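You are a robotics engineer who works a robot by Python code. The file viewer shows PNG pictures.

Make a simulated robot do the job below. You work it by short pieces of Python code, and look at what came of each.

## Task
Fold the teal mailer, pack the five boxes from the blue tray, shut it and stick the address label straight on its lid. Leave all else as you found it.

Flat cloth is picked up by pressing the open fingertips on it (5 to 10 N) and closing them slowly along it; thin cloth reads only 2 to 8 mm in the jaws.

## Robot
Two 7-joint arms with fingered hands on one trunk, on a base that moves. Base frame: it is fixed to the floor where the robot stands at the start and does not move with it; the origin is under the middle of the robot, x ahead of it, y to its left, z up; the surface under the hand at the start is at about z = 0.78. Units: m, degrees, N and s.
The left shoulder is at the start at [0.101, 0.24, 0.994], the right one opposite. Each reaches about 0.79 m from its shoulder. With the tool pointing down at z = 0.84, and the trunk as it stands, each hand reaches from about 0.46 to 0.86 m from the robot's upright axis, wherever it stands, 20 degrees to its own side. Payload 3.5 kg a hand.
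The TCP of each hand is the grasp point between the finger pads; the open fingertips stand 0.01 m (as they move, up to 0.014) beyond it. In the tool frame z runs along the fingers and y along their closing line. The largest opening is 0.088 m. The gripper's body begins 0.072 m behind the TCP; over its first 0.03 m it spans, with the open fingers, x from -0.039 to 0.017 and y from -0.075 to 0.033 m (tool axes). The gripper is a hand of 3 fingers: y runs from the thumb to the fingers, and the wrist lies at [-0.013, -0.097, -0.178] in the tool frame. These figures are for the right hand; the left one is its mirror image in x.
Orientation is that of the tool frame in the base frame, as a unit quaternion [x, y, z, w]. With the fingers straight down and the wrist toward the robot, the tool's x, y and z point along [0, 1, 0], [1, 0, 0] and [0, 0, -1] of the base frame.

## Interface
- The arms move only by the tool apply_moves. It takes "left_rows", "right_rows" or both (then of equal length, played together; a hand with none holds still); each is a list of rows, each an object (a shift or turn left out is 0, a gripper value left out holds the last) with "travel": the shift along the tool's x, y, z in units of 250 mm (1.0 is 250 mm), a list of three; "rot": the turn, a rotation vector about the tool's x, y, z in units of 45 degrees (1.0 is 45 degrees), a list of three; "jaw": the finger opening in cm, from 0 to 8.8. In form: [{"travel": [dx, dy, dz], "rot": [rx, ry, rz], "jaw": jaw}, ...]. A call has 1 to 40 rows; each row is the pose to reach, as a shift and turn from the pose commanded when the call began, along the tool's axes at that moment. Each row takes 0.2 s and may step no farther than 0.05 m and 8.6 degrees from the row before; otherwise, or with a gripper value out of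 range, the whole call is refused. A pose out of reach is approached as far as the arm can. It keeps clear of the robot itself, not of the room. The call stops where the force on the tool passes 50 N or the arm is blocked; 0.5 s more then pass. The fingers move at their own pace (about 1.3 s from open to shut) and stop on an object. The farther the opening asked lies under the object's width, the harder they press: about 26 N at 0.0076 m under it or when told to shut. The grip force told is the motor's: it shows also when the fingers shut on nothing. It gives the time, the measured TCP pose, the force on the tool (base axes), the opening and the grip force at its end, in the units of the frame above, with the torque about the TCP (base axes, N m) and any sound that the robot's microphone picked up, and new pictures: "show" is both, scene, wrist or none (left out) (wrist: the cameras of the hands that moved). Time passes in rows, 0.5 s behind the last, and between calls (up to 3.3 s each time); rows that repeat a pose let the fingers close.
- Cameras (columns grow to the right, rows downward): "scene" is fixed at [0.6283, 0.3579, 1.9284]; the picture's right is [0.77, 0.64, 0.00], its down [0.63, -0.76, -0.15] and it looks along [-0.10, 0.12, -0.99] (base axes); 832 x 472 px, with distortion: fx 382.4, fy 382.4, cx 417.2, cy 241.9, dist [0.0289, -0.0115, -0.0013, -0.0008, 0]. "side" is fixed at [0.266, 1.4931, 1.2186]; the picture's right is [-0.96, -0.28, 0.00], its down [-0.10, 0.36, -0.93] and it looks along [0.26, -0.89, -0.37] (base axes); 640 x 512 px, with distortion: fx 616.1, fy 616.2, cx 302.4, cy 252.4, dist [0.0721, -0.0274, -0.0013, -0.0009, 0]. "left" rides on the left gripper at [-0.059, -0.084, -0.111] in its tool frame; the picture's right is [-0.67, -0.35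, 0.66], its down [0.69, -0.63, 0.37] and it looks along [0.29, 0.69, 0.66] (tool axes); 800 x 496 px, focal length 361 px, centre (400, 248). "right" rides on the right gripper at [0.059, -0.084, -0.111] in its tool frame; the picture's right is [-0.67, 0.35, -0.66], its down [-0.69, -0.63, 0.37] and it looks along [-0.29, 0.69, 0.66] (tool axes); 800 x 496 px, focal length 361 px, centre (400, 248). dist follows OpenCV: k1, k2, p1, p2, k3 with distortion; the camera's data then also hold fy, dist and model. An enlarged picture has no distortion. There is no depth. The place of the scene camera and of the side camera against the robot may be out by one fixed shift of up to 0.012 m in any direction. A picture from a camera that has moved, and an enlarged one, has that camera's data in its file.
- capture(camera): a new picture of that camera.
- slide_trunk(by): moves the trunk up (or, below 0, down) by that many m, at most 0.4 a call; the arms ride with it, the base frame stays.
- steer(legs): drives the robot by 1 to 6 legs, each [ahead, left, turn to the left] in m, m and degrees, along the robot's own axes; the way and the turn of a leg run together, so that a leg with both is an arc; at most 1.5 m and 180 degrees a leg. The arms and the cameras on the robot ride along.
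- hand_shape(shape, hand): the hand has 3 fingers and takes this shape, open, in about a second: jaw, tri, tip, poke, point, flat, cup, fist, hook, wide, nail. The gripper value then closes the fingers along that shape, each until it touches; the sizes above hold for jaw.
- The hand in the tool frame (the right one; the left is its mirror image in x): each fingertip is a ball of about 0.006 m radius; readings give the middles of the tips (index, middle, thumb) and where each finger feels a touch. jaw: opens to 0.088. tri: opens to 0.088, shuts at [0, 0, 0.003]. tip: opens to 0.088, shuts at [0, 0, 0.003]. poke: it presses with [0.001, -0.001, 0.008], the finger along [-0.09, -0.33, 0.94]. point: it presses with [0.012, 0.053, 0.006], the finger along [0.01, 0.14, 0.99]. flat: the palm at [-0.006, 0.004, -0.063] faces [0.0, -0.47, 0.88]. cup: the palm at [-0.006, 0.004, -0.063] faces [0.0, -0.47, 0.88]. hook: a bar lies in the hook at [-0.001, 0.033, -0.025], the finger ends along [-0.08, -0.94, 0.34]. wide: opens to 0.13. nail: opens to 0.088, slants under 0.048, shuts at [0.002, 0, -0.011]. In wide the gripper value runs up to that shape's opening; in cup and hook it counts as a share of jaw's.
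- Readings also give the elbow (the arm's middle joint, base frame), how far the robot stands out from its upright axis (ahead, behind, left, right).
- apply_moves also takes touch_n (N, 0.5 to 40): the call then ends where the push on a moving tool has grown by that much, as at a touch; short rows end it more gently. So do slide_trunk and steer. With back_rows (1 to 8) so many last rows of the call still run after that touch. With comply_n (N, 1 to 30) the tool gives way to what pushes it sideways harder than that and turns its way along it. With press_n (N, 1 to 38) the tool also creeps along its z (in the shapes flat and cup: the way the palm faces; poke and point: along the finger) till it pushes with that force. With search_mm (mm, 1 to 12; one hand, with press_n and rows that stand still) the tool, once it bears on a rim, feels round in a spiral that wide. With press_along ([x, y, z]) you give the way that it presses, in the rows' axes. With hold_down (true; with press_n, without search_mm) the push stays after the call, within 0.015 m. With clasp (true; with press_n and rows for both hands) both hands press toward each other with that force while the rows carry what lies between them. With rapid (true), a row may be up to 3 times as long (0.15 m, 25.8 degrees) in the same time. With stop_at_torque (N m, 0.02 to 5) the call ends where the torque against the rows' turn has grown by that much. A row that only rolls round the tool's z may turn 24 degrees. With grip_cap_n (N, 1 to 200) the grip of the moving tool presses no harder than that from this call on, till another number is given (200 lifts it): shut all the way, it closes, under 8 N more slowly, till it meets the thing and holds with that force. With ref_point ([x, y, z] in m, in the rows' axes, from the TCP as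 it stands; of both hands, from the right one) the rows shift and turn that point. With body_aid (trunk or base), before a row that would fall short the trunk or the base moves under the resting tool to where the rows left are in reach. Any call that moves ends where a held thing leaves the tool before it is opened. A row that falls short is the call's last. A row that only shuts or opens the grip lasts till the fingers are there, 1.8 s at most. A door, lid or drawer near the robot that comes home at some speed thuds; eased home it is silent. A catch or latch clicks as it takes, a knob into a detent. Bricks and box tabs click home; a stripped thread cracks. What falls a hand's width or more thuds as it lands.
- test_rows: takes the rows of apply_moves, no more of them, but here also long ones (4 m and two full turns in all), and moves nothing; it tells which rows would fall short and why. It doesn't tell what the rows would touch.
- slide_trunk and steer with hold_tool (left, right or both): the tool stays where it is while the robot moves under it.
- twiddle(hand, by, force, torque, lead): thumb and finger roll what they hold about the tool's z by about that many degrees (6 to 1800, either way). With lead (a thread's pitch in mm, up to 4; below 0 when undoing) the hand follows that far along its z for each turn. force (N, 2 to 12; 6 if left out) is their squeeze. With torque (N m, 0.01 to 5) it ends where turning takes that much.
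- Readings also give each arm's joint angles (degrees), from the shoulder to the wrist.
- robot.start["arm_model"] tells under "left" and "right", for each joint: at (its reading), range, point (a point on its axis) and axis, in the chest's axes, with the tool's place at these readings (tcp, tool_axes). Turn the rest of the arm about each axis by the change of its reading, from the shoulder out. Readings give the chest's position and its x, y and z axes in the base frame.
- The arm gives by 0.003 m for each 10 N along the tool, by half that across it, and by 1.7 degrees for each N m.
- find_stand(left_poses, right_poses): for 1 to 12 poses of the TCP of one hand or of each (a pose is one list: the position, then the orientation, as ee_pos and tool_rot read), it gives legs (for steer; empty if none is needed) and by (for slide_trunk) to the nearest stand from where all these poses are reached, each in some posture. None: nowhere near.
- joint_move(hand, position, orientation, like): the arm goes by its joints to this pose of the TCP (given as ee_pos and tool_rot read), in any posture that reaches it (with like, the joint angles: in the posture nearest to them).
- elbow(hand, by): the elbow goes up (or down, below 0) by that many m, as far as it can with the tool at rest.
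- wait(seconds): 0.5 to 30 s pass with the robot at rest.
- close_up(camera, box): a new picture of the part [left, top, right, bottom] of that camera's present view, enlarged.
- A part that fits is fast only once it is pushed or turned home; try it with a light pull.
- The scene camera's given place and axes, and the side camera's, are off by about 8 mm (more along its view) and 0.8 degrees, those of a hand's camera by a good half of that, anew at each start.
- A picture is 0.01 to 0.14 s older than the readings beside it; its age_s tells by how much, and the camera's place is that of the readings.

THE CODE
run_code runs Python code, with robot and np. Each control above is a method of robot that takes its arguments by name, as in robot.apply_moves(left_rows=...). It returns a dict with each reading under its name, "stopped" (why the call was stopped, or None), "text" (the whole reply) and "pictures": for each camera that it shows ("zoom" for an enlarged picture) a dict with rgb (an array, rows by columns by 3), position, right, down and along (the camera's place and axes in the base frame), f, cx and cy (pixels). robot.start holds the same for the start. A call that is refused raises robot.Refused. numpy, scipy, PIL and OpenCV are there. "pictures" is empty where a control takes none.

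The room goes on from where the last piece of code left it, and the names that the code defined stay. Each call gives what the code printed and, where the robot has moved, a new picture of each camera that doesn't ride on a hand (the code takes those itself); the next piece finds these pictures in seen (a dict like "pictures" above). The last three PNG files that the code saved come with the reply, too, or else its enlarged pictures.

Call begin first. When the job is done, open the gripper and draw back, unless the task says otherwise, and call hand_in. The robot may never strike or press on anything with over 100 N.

Request:
begin()

```text
The code runs in /workdir/runs/start0.
time_s: 0.0
left_ee_pos: [0.3418, 0.4049, 1.0581]
left_tool_rot: [0.708, 0.707, 0.0, 0.0]
left_wrist_force: [0.1, 0.9, 0.1]
left_ft_torque: [-0.01, 0.0, -0.01]
left_width: 0.0875
left_gripper_force: 0.1
left_shape: jaw
left_fingertips: [[-0.0045, 0.0494, 0.0014], [0.009, 0.0502, 0.0029], [-0.001, -0.0503, 0.0013]]
left_joint angles: [-28.9, 88.6, 101.9, 122.7, 150.4, -125.1, 75.0]
left_elbow: [0.0752, 0.5364, 1.0354]
right_ee_pos: [0.4078, -0.0032, 0.9916]
right_tool_rot: [0.713, 0.701, -0.008, -0.002]
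right_wrist_force: [0.7, 0.1, -0.2]
right_ft_torque: [0.0, -0.01, 0.01]
right_width: 0.0875
right_gripper_force: 0.1
right_shape: jaw
right_fingertips: [[0.005, 0.0486, 0.0018], [-0.0089, 0.0507, 0.0027], [0.0002, -0.05, 0.0006]]
right_joint angles: [142.5, 49.3, -76.1, 125.4, -124.2, 113.7, -109.3]
right_elbow: [0.3649, -0.2942, 1.1981]
trunk travel left (down, up): [-0.093, 0.361]
robot x, y, heading: [-0.0042, 0.0005, 0.1]
stands out: [0.473, 0.242, 0.609, 0.354]
chest position: [0.0745, 0.0023, 1.0013]
chest axes: [[0.9409, -0.0005, -0.3386], [0.0, 1.0, -0.0015], [0.3386, 0.0014, 0.9409]]
at 0 s; pictures: scene, side
```

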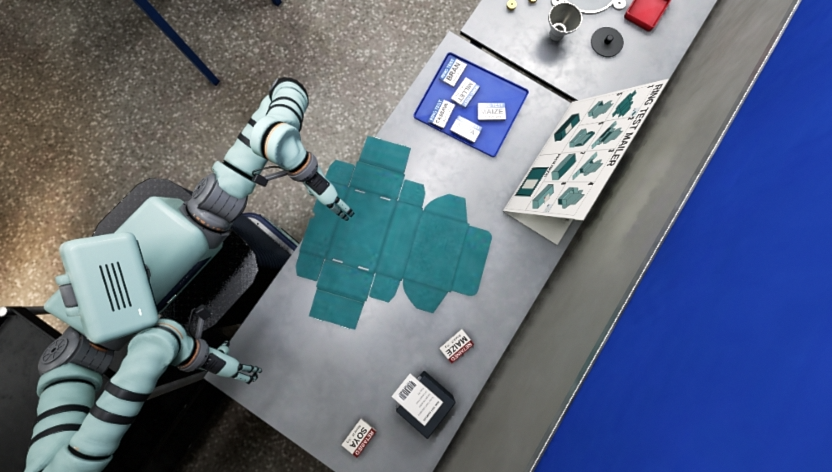

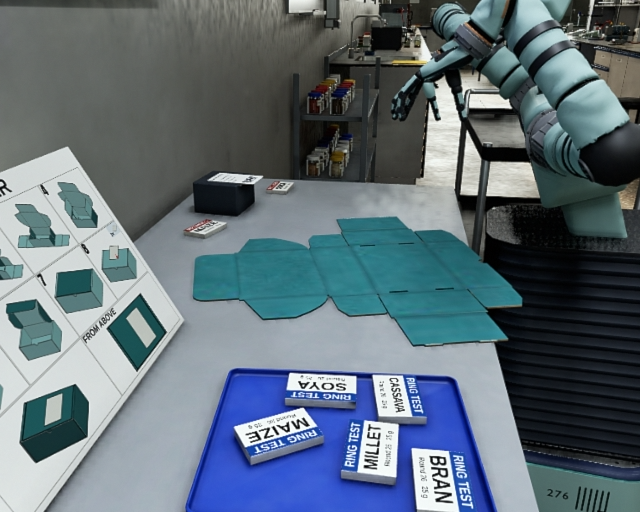

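```python
import numpy as np, cv2, json
from PIL import Image
print(robot.start.keys())
print({k:(v if k!='rgb' else v.shape) for k,v in robot.start['pictures']['scene'].items()})
print({k:(v if k!='rgb' else v.shape) for k,v in robot.start['pictures']['side'].items()})
print(robot.start['arm_model'])
r=robot.close_up(camera='scene',box=[490,60,690,260]); Image.fromarray(r['pictures']['zoom']['rgb']).save('a.png'); print(r['text'])
r=robot.close_up(camera='scene',box=[280,120,510,340]); Image.fromarray(r['pictures']['zoom']['rgb']).save('b.png')
r=robot.close_up(camera='side',box=[0,140,200,512]); Image.fromarray(r['pictures']['zoom']['rgb']).save('c.png')
```

```text
dict_keys(['stopped', 'text', 'time_s', 'left_ee_pos', 'left_tool_rot', 'left_wrist_force', 'left_ft_torque', 'left_width', 'left_gripper_force', 'left_shape', 'left_fingertips', 'left_joint angles', 'left_elbow', 'right_ee_pos', 'right_tool_rot', 'right_wrist_force', 'right_ft_torque', 'right_width', 'right_gripper_force', 'right_shape', 'right_fingertips', 'right_joint angles', 'right_elbow', 'trunk travel left (down, up)', 'robot x, y, heading', 'stands out', 'chest position', 'chest axes', 'pictures', 'arm_model'])
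{'position': array([0.6283, 0.3579, 1.9284]), 'right': array([0.7697, 0.6384, 0.    ]), 'down': array([ 0.6312, -0.7611, -0.1498]), 'along': array([-0.0956,  0.1153, -0.9887]), 'f': 382.4, 'cx': 417.2, 'cy': 241.9, 'fy': 382.4, 'dist': array([ 0.0289, -0.0115, -0.0013, -0.0008,  0.    ]), 'model': 'radial', 'age_s': 0.055, 'rgb': (472, 832, 3)}
{'position': array([0.266 , 1.4931, 1.2186]), 'right': array([-0.9607, -0.2775,  0.    ]), 'down': array([-0.1032,  0.3573, -0.9283]), 'along': array([ 0.2576, -0.8918, -0.3719]), 'f': 616.1, 'cx': 302.4, 'cy': 252.4, 'fy': 616.2, 'dist': array([ 0.0721, -0.0274, -0.0013, -0.0009,  0.    ]), 'model': 'radial', 'age_s': 0.09, 'rgb': (512, 640, 3)}
{'left': {'at': [-28.92, 88.58, 101.87, 122.73, 150.38, -125.14, 75.05], 'range': [[-66.0, 170.0], [-23.0, 147.0], [-147.0, 147.0], [2.0, 144.0], [-164.0, 164.0], [-164.0, 164.0], [-172.0, 172.0]], 'point': [[0.0363, 0.1715, 0.0006], [0.0266, 0.2382, 0.003], [0.0126, 0.3274, 0.0043], [-0.0124, 0.5365, 0.0351], [0.0161, 0.5142, 0.1239], [0.0757, 0.4149, 0.2801], [0.1218, 0.415, 0.2501]], 'axis': [[0.0015, -0.9549, -0.2969], [0.8768, 0.144, -0.4588], [0.1549, -0.9878, -0.014], [0.9517, 0.153, -0.2663], [-0.3068, 0.5106, -0.8032], [-0.8755, -0.2218, -0.4293], [-0.8383, -0.0014, 0.5452]], 'slides': [False, False, False, False, False, False, False], 'tcp': [0.2275, 0.4026, 0.146], 'tool_axes': [[0.0003, 1.0, 0.003], [0.9399, -0.0013, 0.3414], [0.3414, 0.0027, -0.9399]]}, 'right': {'at': [142.52, 49.26, -76.14, 125.44, -124.22, 113.72, -109.33], 'range': [[-66.0, 170.0], [-23.0, 147.0], [-147.0, 147.0], [2.0, 144.0], [-164.0, 164.0], [-164.0, 164.0], [-172.0, 172.0]], 'point': [[0.0364, -0.1745, 0.0001], [0.0485, -0.2314, 0.0342], [0.0948, -0.2593, 0.1065], [0.2065, -0.2971, 0.2836], [0.2025, -0.2013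, 0.2863], [0.164, -0.016, 0.2418], [0.2097, -0.0169, 0.2111]], 'axis': [[-0.0005, -0.9558, 0.2942], [0.7956, -0.1786, -0.5789], [0.5131, -0.3094, 0.8006], [-0.8496, -0.0503, 0.5251], [-0.1981, 0.953, -0.2292], [-0.0354, 0.2873, -0.9572], [0.8297, -0.0157, -0.558]], 'slides': [False, False, False, False, False, False, False], 'tcp': [0.3139, -0.0062, 0.1054], 'tool_axes': [[0.0189, 0.9998, 0.0], [0.9449, -0.0179, 0.327], [0.3269, -0.0062, -0.945]]}}
2.39 times; it has an f, cx and cy of its own
at 0 s; pictures: a.png, b.png, c.png
```

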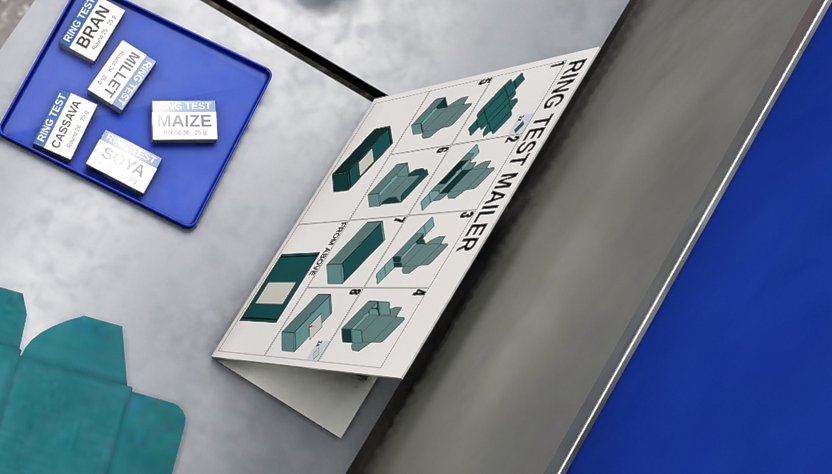

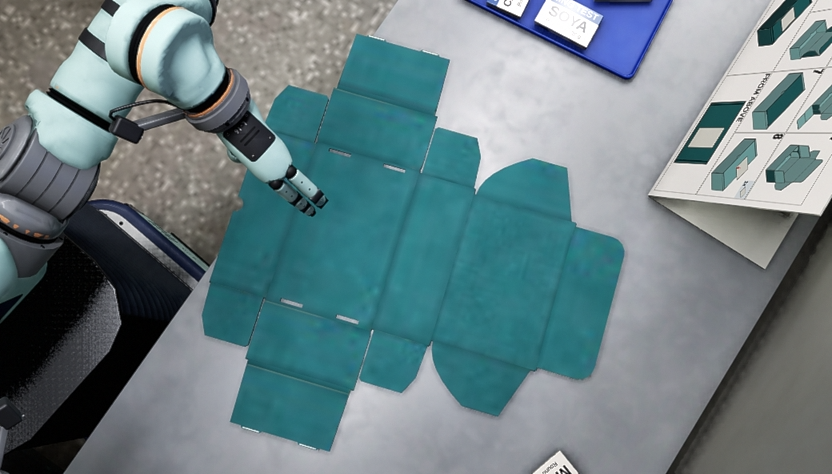

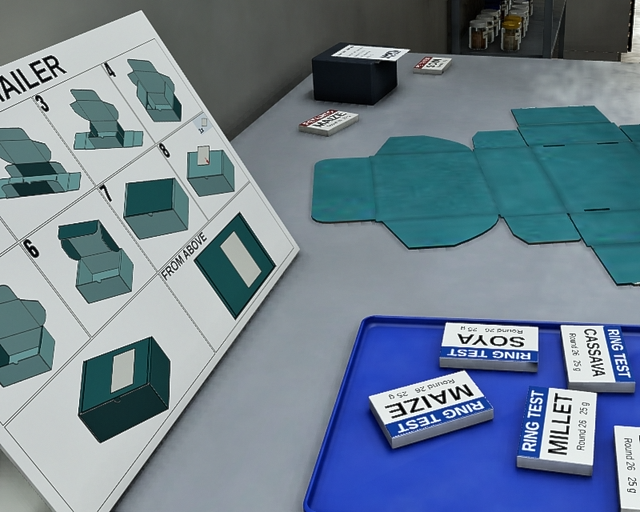

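```python
def zoom(cam,box,name=None):
    r=robot.close_up(camera=cam,box=box); p=r['pictures']['zoom']
    if name: Image.fromarray(p['rgb']).save(name)
    return p
def ray(p,u,v):
    fy=p.get('fy',p['f'])
    x=(u-p['cx'])/p['f']; y=(v-p['cy'])/fy
    if p.get('dist') is not None and np.any(p['dist']):
        K=np.array([[p['f'],0,p['cx']],[0,fy,p['cy']],[0,0,1.]])
        x,y=cv2.undistortPoints(np.array([[[u,v]]],float),K,np.array(p['dist'],float))[0,0]
    d=np.array(p['along'])+x*np.array(p['right'])+y*np.array(p['down'])
    return np.array(p['position']),d/np.linalg.norm(d)
def onz(p,u,v,z):
    o,d=ray(p,u,v); return o+d*(z-o[2])/d[2]
def proj(p,P):
    P=np.atleast_2d(np.array(P,float))-np.array(p['position'])
    z=P@np.array(p['along']); x=P@np.array(p['right'])/z; y=P@np.array(p['down'])/z
    if p.get('dist') is not None and np.any(p['dist']):
        k1,k2,p1,p2,k3=p['dist']; r2=x*x+y*y; f=1+k1*r2+k2*r2*r2+k3*r2**3
        x,y=x*f+2*p1*x*y+p2*(r2+2*x*x), y*f+p1*(r2+2*y*y)+2*p2*x*y
    return np.stack([p['cx']+p['f']*x,p['cy']+p.get('fy',p['f'])*y],-1)
def tri(obs):
    A=np.zeros((3,3));b=np.zeros(3)
    for p,u,v in obs:
        o,d=ray(p,u,v); M=np.eye(3)-np.outer(d,d); A+=M; b+=M@o
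    X=np.linalg.solve(A,b); return X
z=zoom('scene',[495,70,680,250])
print({k:(v if k!='rgb' else v.shape) for k,v in z.items()})
Image.fromarray(z['rgb']).save('a.png')
z1=zoom('scene',[560,75,670,150],'b.png')
z2=zoom('scene',[520,140,630,225],'c.png')
```

```text
{'position': array([0.6283, 0.3579, 1.9284]), 'right': array([0.7697, 0.6384, 0.    ]), 'down': array([ 0.6312, -0.7611, -0.1498]), 'along': array([-0.0956,  0.1153, -0.9887]), 'f': 1012.6, 'cx': -31.1, 'cy': 451.7, 'age_s': 0.055, 'rgb': (474, 832, 3)}
at 0 s; pictures: a.png, b.png, c.png
```

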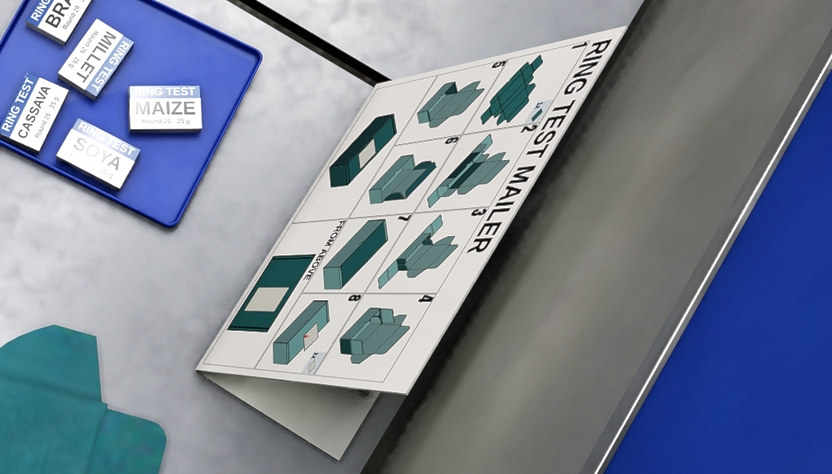

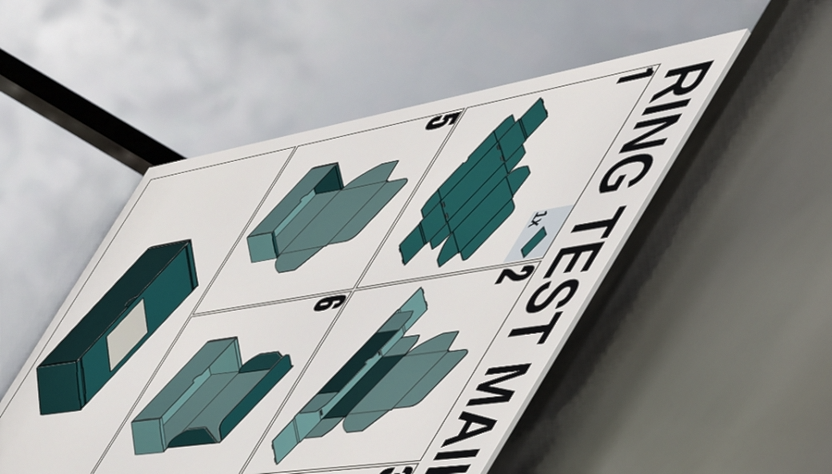

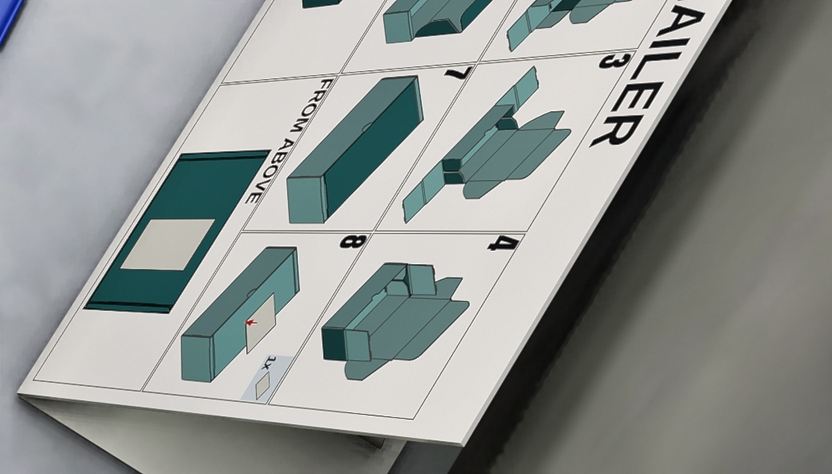

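```python
def to_norm(p,u,v): return np.array([(u-p['cx'])/p['f'],(v-p['cy'])/p['f']])
src=np.array([to_norm(z,*q) for q in [(628,26),(408,394),(196,370),(375,84)]],np.float32)
W,H=1800,1500
Hm=cv2.getPerspectiveTransform(np.array([[0,0],[W,0],[W,H],[0,H]],np.float32),src)
out=np.zeros((H,W,3),np.uint8)
zs=[]
for box in [[500,150,590,210],[520,180,610,240],[520,120,610,180],[560,140,650,200],[540,85,630,145],[590,75,680,135],[580,105,670,165]]:
    zs.append(zoom('scene',box))
for p in zs:
    K=np.array([[p['f'],0,p['cx']],[0,p['f'],p['cy']],[0,0,1]])
    M=K@Hm
    w=cv2.warpPerspective(p['rgb'],M,(W,H),flags=cv2.INTER_CUBIC|cv2.WARP_INVERSE_MAP)
    m=cv2.warpPerspective(np.ones(p['rgb'].shape[:2],np.uint8),M,(W,H),flags=cv2.INTER_NEAREST|cv2.WARP_INVERSE_MAP)
    m=cv2.erode(m,np.ones((15,15),np.uint8))
    out[m>0]=w[m>0]
Image.fromarray(out[100:1100,:900]).save('a.png');Image.fromarray(out[100:1100,900:]).save('b.png');Image.fromarray(out[1000:]).save('c.png')
```

```text
at 0 s; pictures: a.png, b.png, c.png
```

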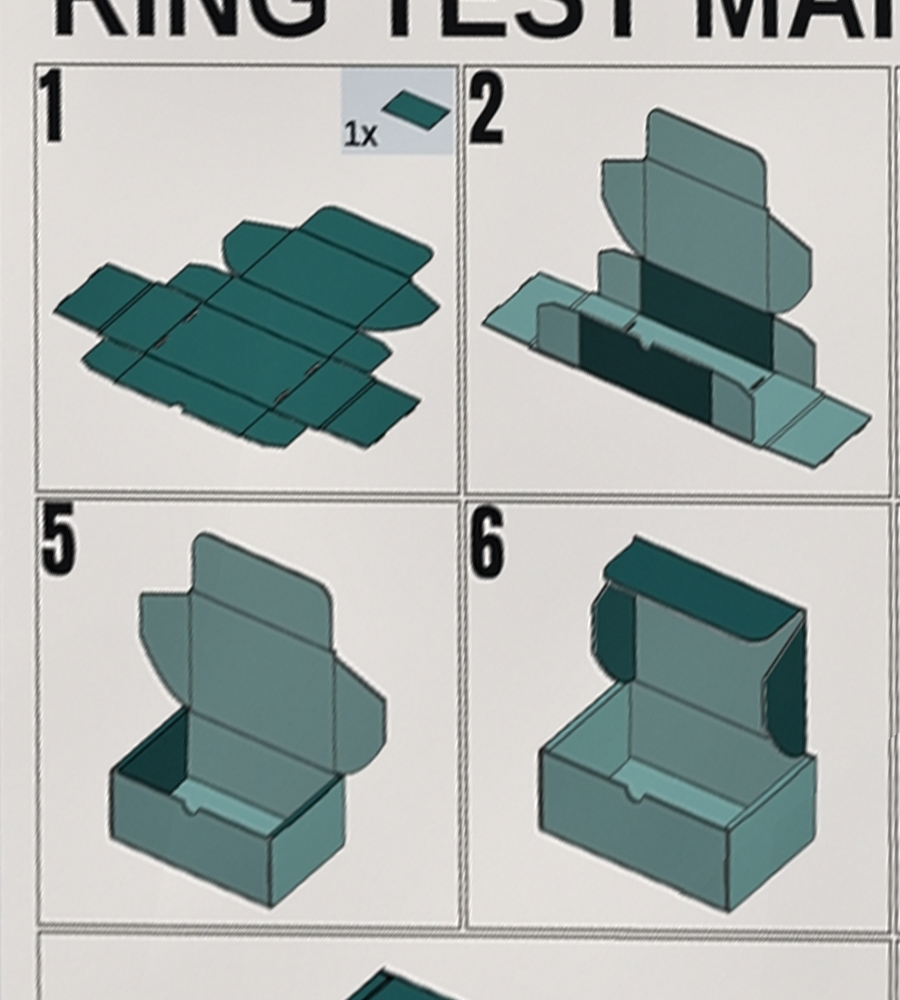

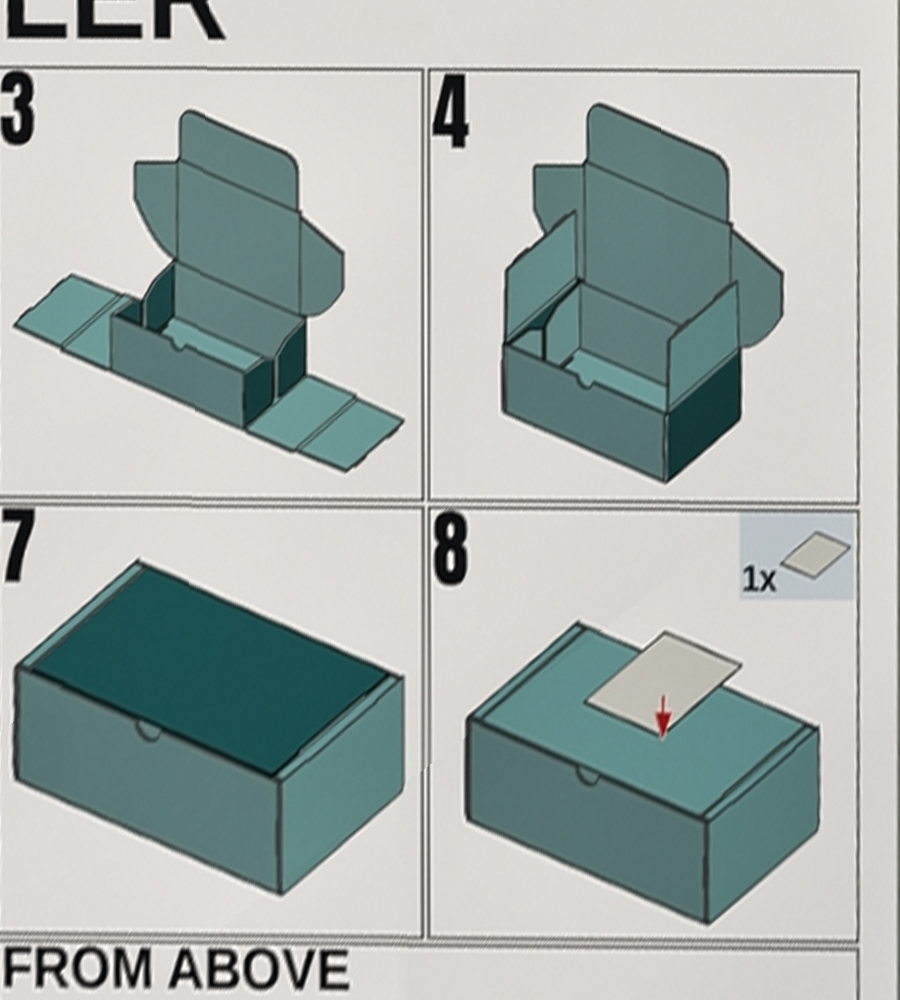

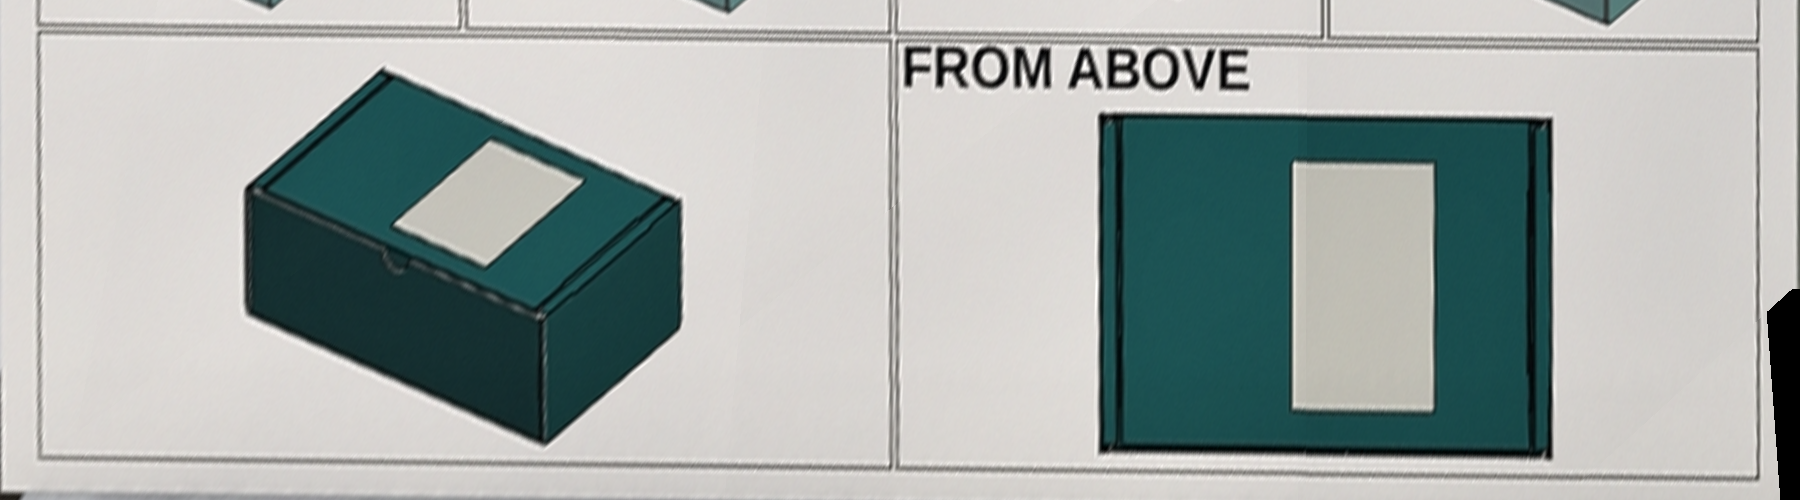

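```python
def ortho(ps,x0,x1,y0,y1,z,res=0.001,grid=0.05,name=None):
    # picture: up = +x, left = +y
    xs=np.arange(x1,x0,-res); ys=np.arange(y1,y0,-res)
    X,Y=np.meshgrid(xs,ys,indexing='ij')
    P=np.stack([X.ravel(),Y.ravel(),np.full(X.size,z)],1)
    out=np.zeros(X.shape+(3,),np.uint8)
    for p in ps:
        uv=proj(p,P).reshape(X.shape+(2,)).astype(np.float32)
        dep=((P-np.array(p['position']))@np.array(p['along'])).reshape(X.shape)
        h,w=p['rgb'].shape[:2]
        m=(uv[...,0]>1)&(uv[...,0]<w-2)&(uv[...,1]>1)&(uv[...,1]<h-2)&(dep>0)
        im=cv2.remap(p['rgb'],uv[...,0],uv[...,1],cv2.INTER_CUBIC)
        out[m]=im[m]
    out=np.ascontiguousarray(out)
    if grid:
        ov=out.copy()
        for x in np.arange(np.ceil(x0/grid)*grid,x1,grid):
            r=int(round((x1-x)/res)); cv2.line(ov,(0,r),(out.shape[1],r),(255,255,0),1)
        for y in np.arange(np.ceil(y0/grid)*grid,y1,grid):
            c=int(round((y1-y)/res)); cv2.line(ov,(c,0),(c,out.shape[0]),(255,255,0),1)
        out=cv2.addWeighted(ov,0.3,out,0.7,0)
        for x in np.arange(np.ceil(x0/grid)*grid,x1,grid):
            r=int(round((x1-x)/res)); cv2.putText(out,'%.2f'%x,(2,r-2),0,0.4,(255,0,0),1)
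        for y in np.arange(np.ceil(y0/grid)*grid,y1,grid):
            c=int(round((y1-y)/res)); cv2.putText(out,'%.2f'%y,(c+2,12),0,0.4,(255,0,0),1)
    if name: Image.fromarray(out).save(name)
    return out
sc=robot.start['pictures']['scene']
ortho([sc],0.1,1.2,-0.5,1.2,0.78,res=0.0015,grid=0.1,name='a.png')
zs=[zoom('scene',b) for b in [[280,120,420,200],[370,170,510,250],[280,190,420,270],[280,255,420,335],[370,240,510,320]]]
ortho([sc]+zs,0.25,0.9,0.05,0.7,0.78,res=0.0006,grid=0.05,name='b.png');
```

```text
at 0 s; pictures: a.png, b.png
```

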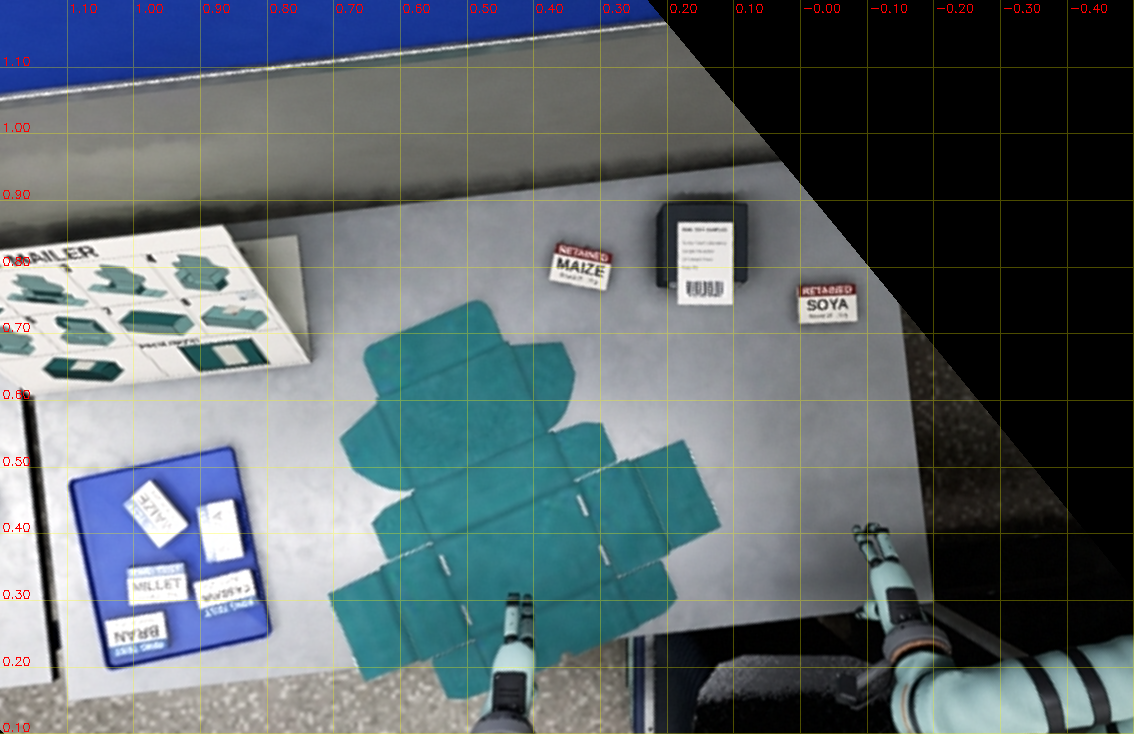

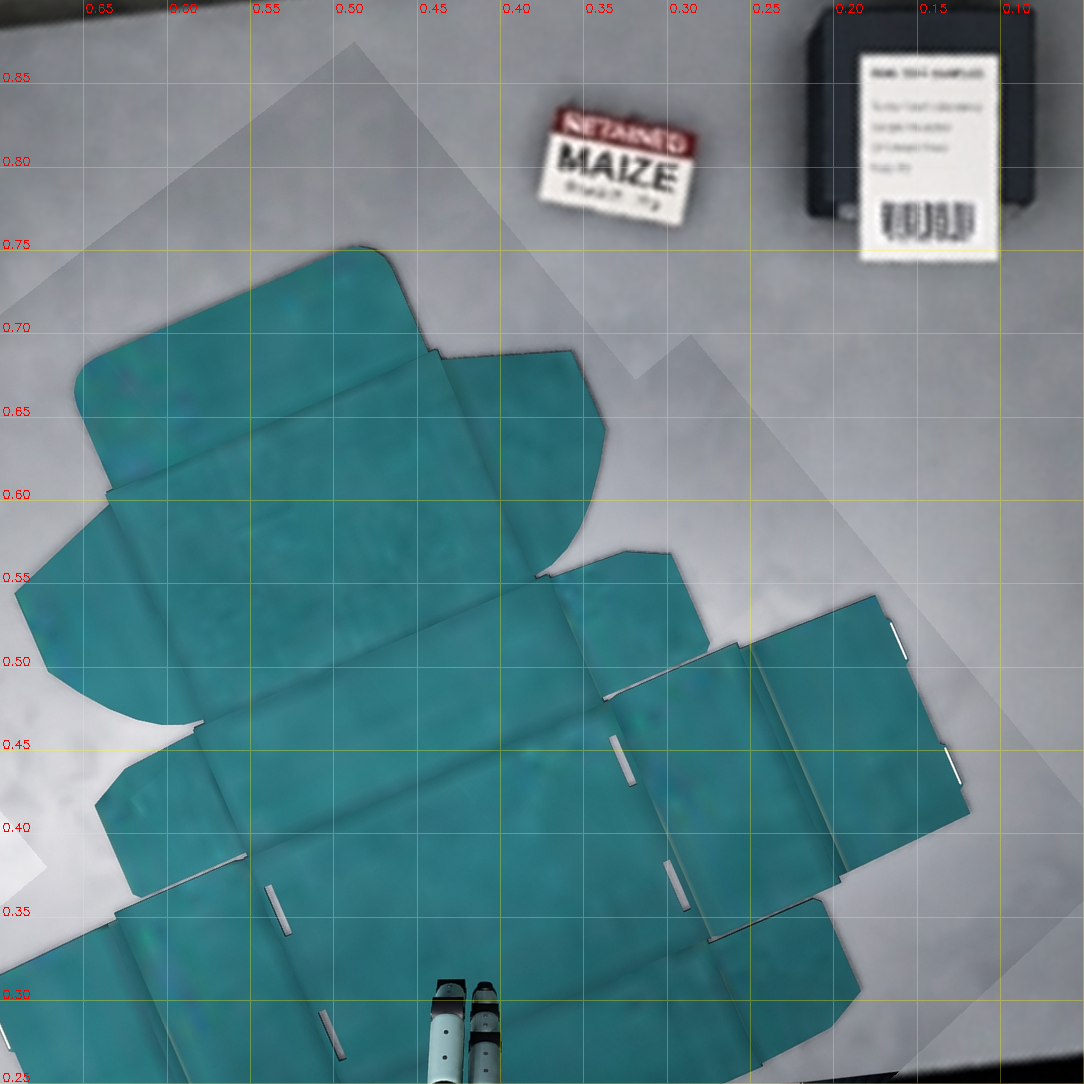

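```python
import time
zoom('side',[370,250,540,370],'a.png')
zoom('side',[180,215,350,335],'b.png')
l=robot.capture(camera='left')['pictures']['left']; r=robot.capture(camera='right')['pictures']['right']
Image.fromarray(np.vstack([l['rgb'],r['rgb']])).save('c.png')
```

```text
at 0 s; pictures: a.png, b.png, c.png
```

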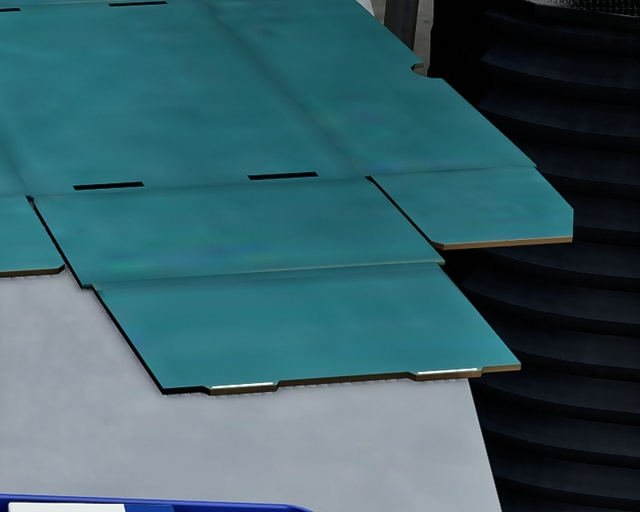

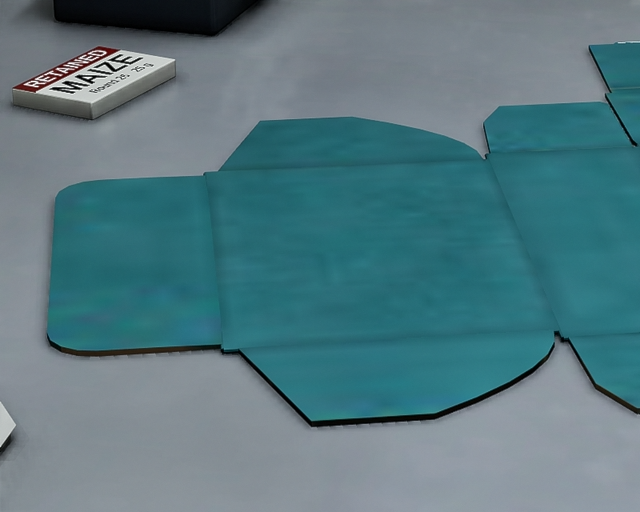

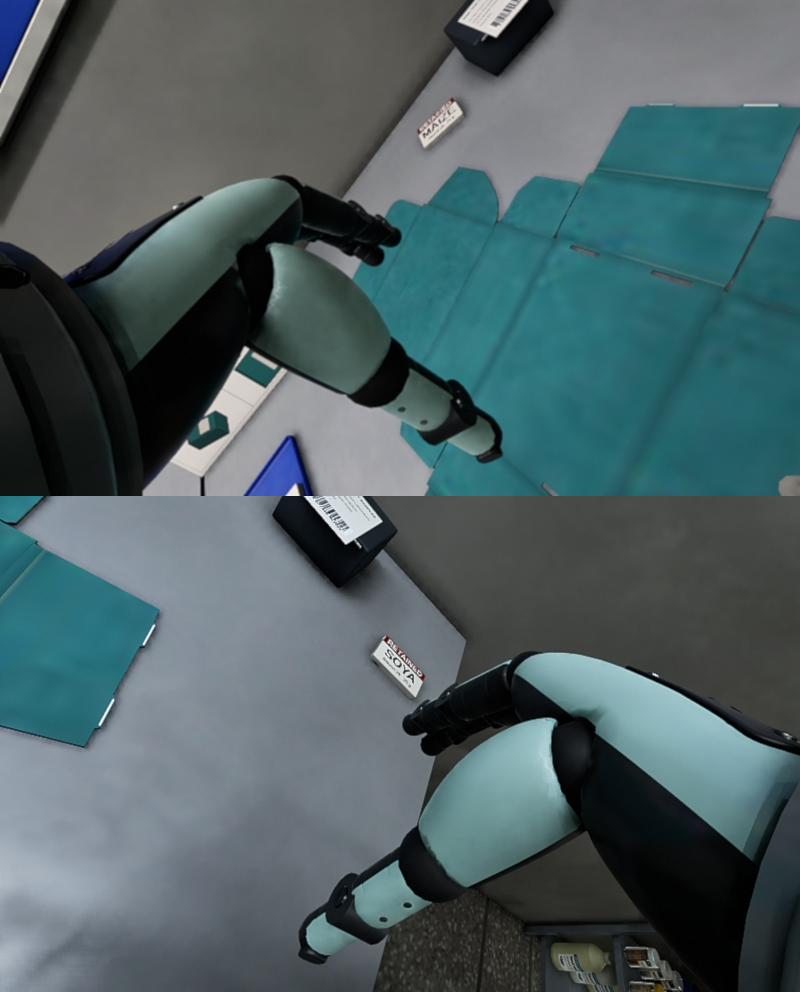

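```python
zoom('scene',[0,150,330,472],'a.png')
zoom('side',[420,60,640,400],'b.png')
zoom('side',[180,150,300,245],'c.png')
```

```text
at 0 s; pictures: a.png, b.png, c.png
```

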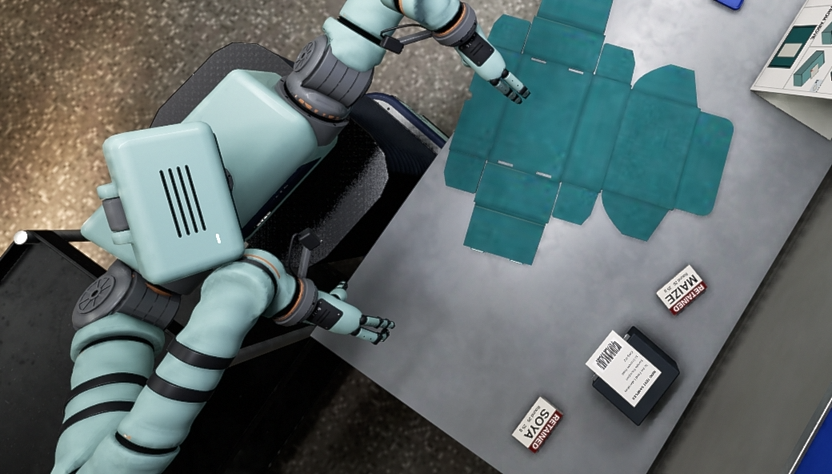

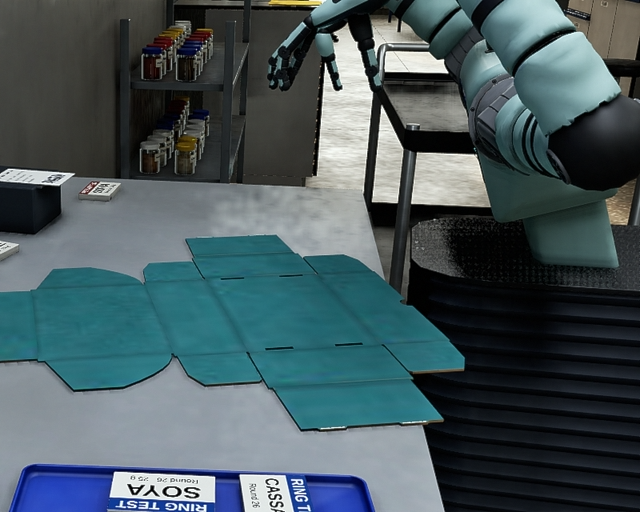

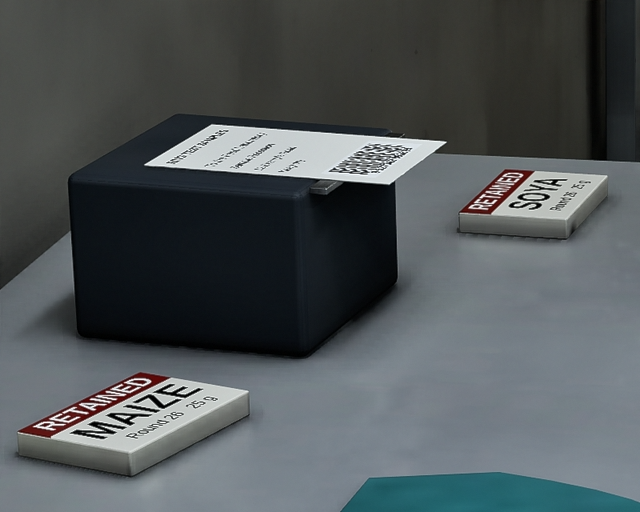

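```python
sd=robot.start['pictures']['side']
print('cart post',[onz(sc,8,313,z).round(3) for z in (0.7,0.8,0.9)])
print('side post',[onz(sd,484,146,z).round(3) for z in (0.8,0.85,0.9)])
print('blue leg',onz(sc,215,82,0).round(3),onz(sc,278,4,0).round(3))
ortho([sc],-0.9,0.5,-0.8,1.3,0.0,res=0.002,grid=0.1,name='a.png')
zs=[zoom('scene',b) for b in [[280,120,420,200],[370,170,510,250],[280,190,420,270],[280,255,420,335],[370,240,510,320]]]
ortho([sc]+zs,0.1,0.8,0.08,0.75,0.783,res=0.0006,grid=0.05,name='b.png');
ortho([sd],0.1,0.8,0.08,0.75,0.783,res=0.0006,grid=0.05,name='c.png');
```

```text
cart post [array([-0.323, -0.481,  0.7  ]), array([-0.246, -0.413,  0.8  ]), array([-0.168, -0.345,  0.9  ])]
side post [array([ 0.255, -0.539,  0.8  ]), array([ 0.256, -0.297,  0.85 ]), array([ 0.257, -0.054,  0.9  ])]
blue leg [-0.948  0.558 -0.   ] [-1.003  1.117 -0.   ]
at 0 s; pictures: a.png, b.png, c.png
```

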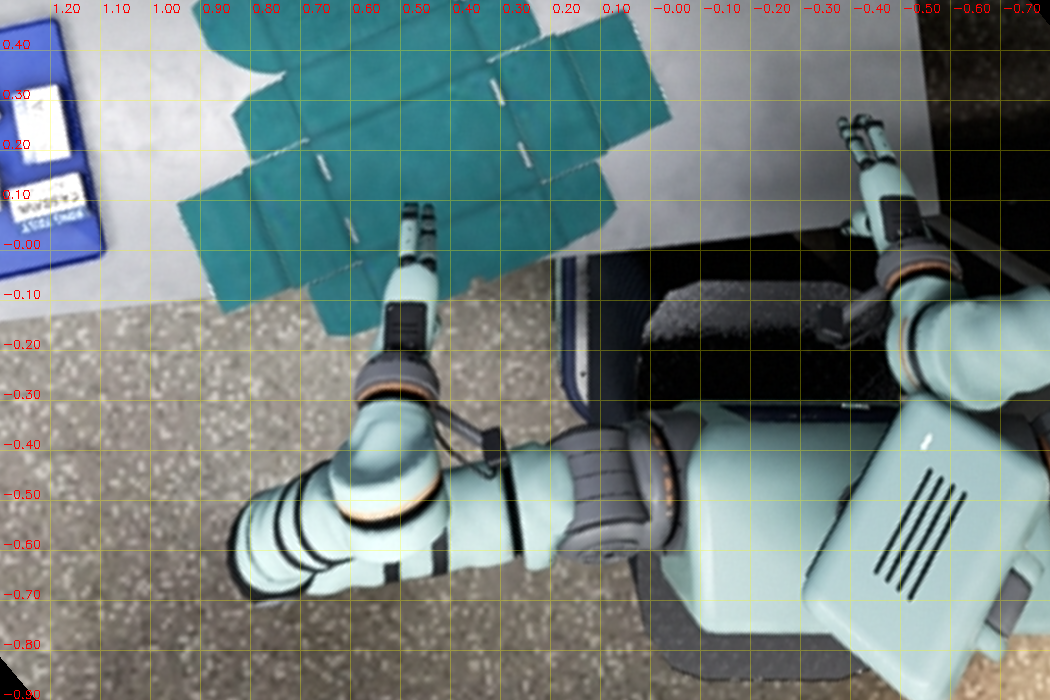

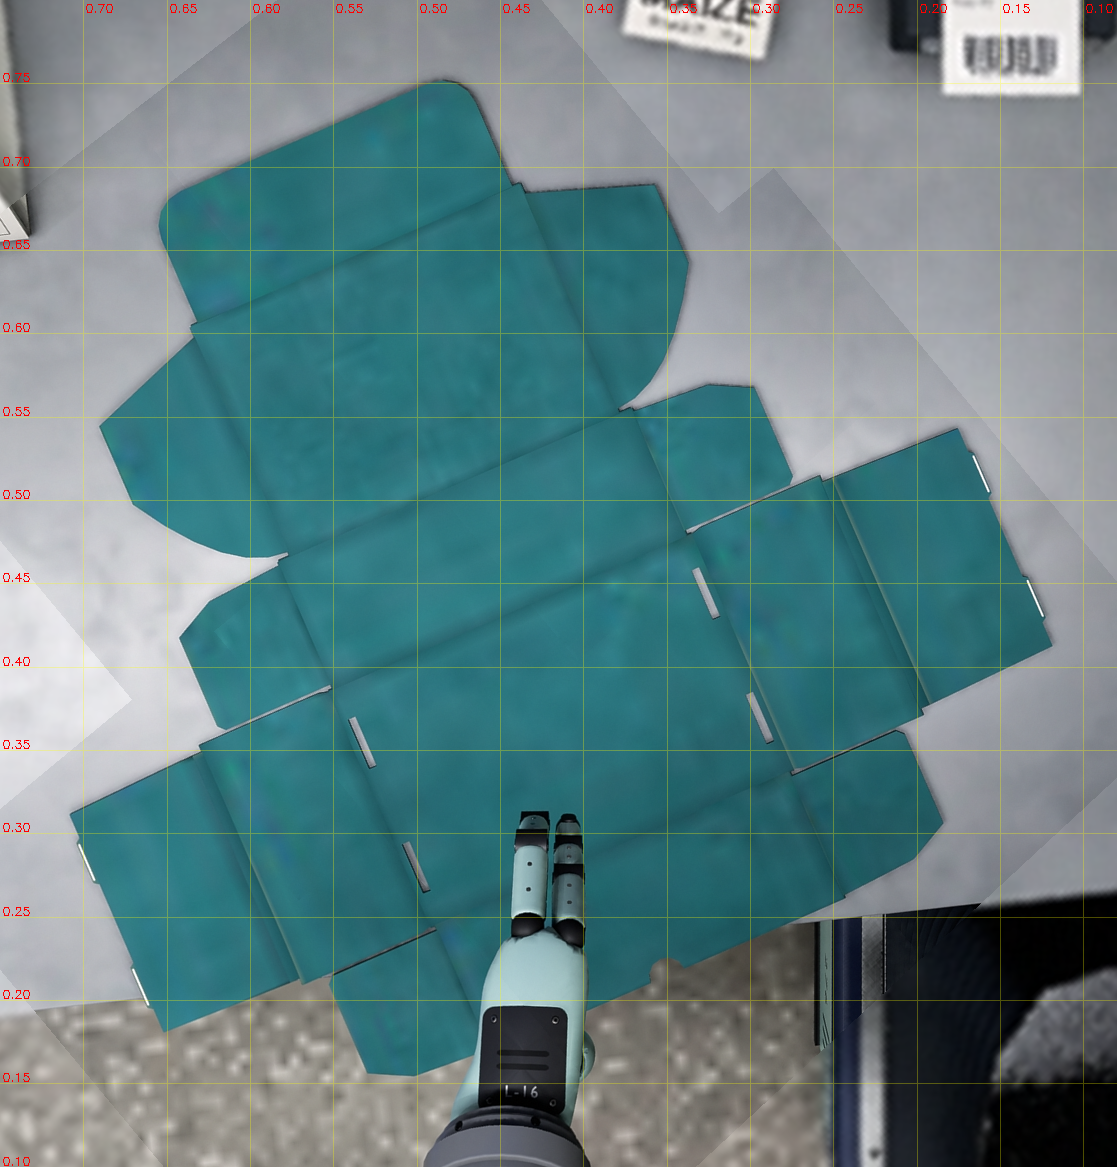

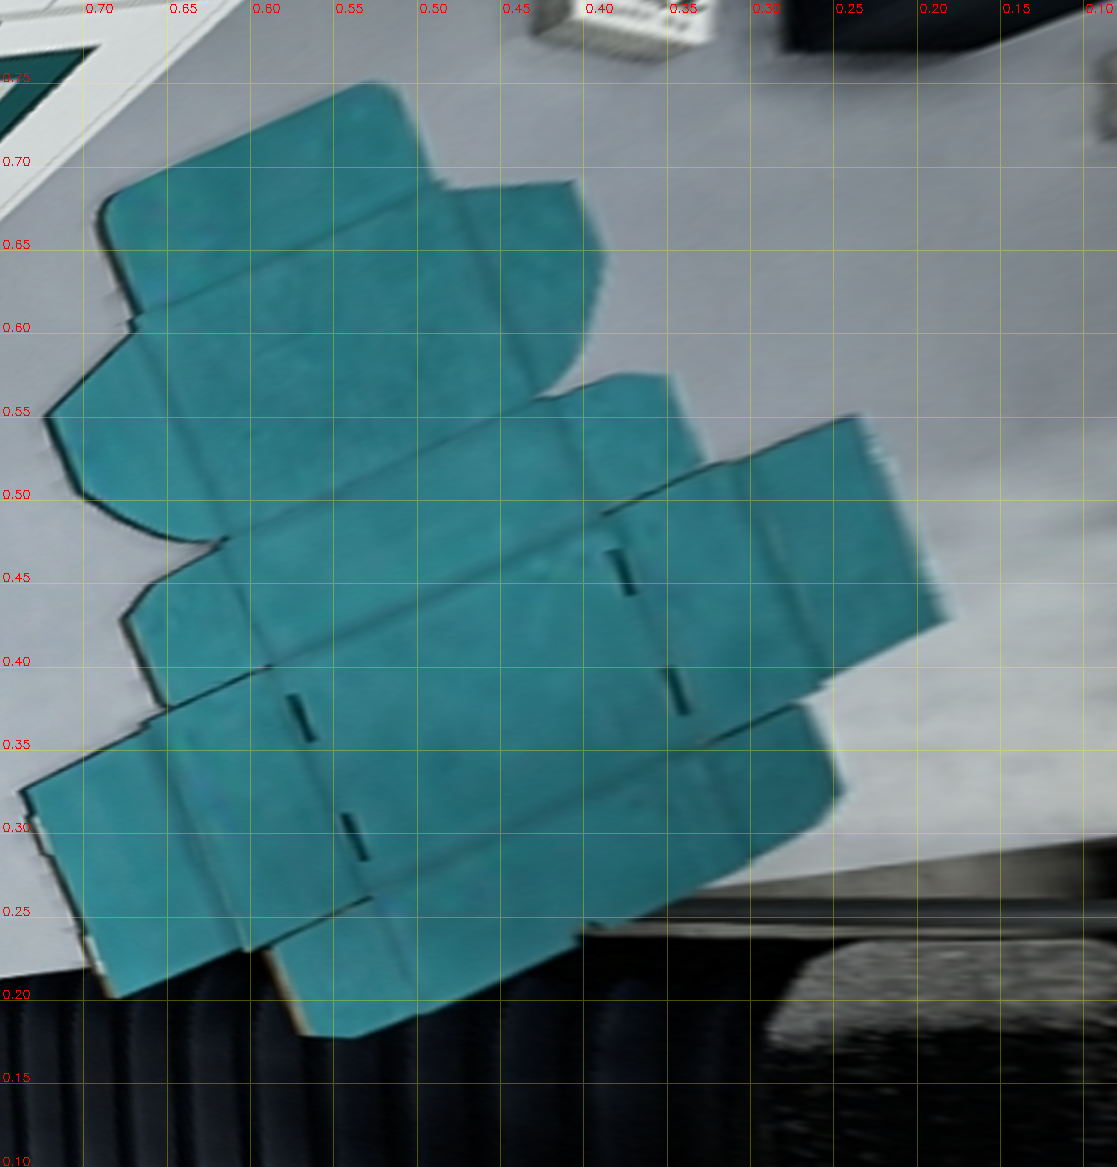

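```python
from scipy.spatial.transform import Rotation as Ro, Slerp
r=robot.steer(legs=[[-0.06,0.10,0],[-0.10,0.08,0],[0,0,23.4]])
print(r['text'])
```

```text
time_s: 3.0
left_ee_pos: [0.235, 0.5424, 1.0578]
left_tool_rot: [0.708, 0.706, -0.002, 0.001]
left_wrist_force: [0.2, -0.1, 0.9]
left_ft_torque: [-0.02, 0.01, 0.01]
left_width: 0.0875
left_gripper_force: 0.0
left_shape: jaw
left_fingertips: [[-0.0045, 0.0494, 0.0014], [0.009, 0.0502, 0.0029], [-0.001, -0.0503, 0.0013]]
left_joint angles: [-29.0, 88.6, 102.0, 122.6, 150.6, -125.3, 75.1]
left_elbow: [-0.0289, 0.6752, 1.0366]
right_ee_pos: [0.3029, 0.1352, 0.9902]
right_tool_rot: [0.714, 0.701, -0.009, -0.002]
right_wrist_force: [0.3, -1.0, 0.5]
right_ft_torque: [0.0, 0.0, -0.04]
right_width: 0.0877
right_gripper_force: 0.0
right_shape: jaw
right_fingertips: [[0.005, 0.0486, 0.0018], [-0.0089, 0.0507, 0.0027], [0.0002, -0.05, 0.0006]]
right_joint angles: [142.5, 49.2, -76.2, 125.4, -124.2, 113.7, -109.3]
right_elbow: [0.2606, -0.1598, 1.1967]
the right wrist leant on something, up to 52 N
trunk travel left (down, up): [-0.093, 0.361]
robot x, y, heading: [-0.1032, 0.1362, 0.1]
stands out: [0.472, 0.252, 0.61, 0.352]
chest position: [-0.0312, 0.1397, 1.0024]
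chest axes: [[0.9415, -0.0013, -0.3371], [0.0005, 1.0, -0.0026], [0.3371, 0.0023, 0.9415]]
hardest press of base, trunk or arm so far: 51 N
stops so far: 1
stopped in leg 2: the robot was blocked (head on the other arm, ahead, 1.17 m up); the commanded pose is now the measured one
at 3 s; hardest press of base, trunk or arm so far: 51 N; pictures: scene, side
```

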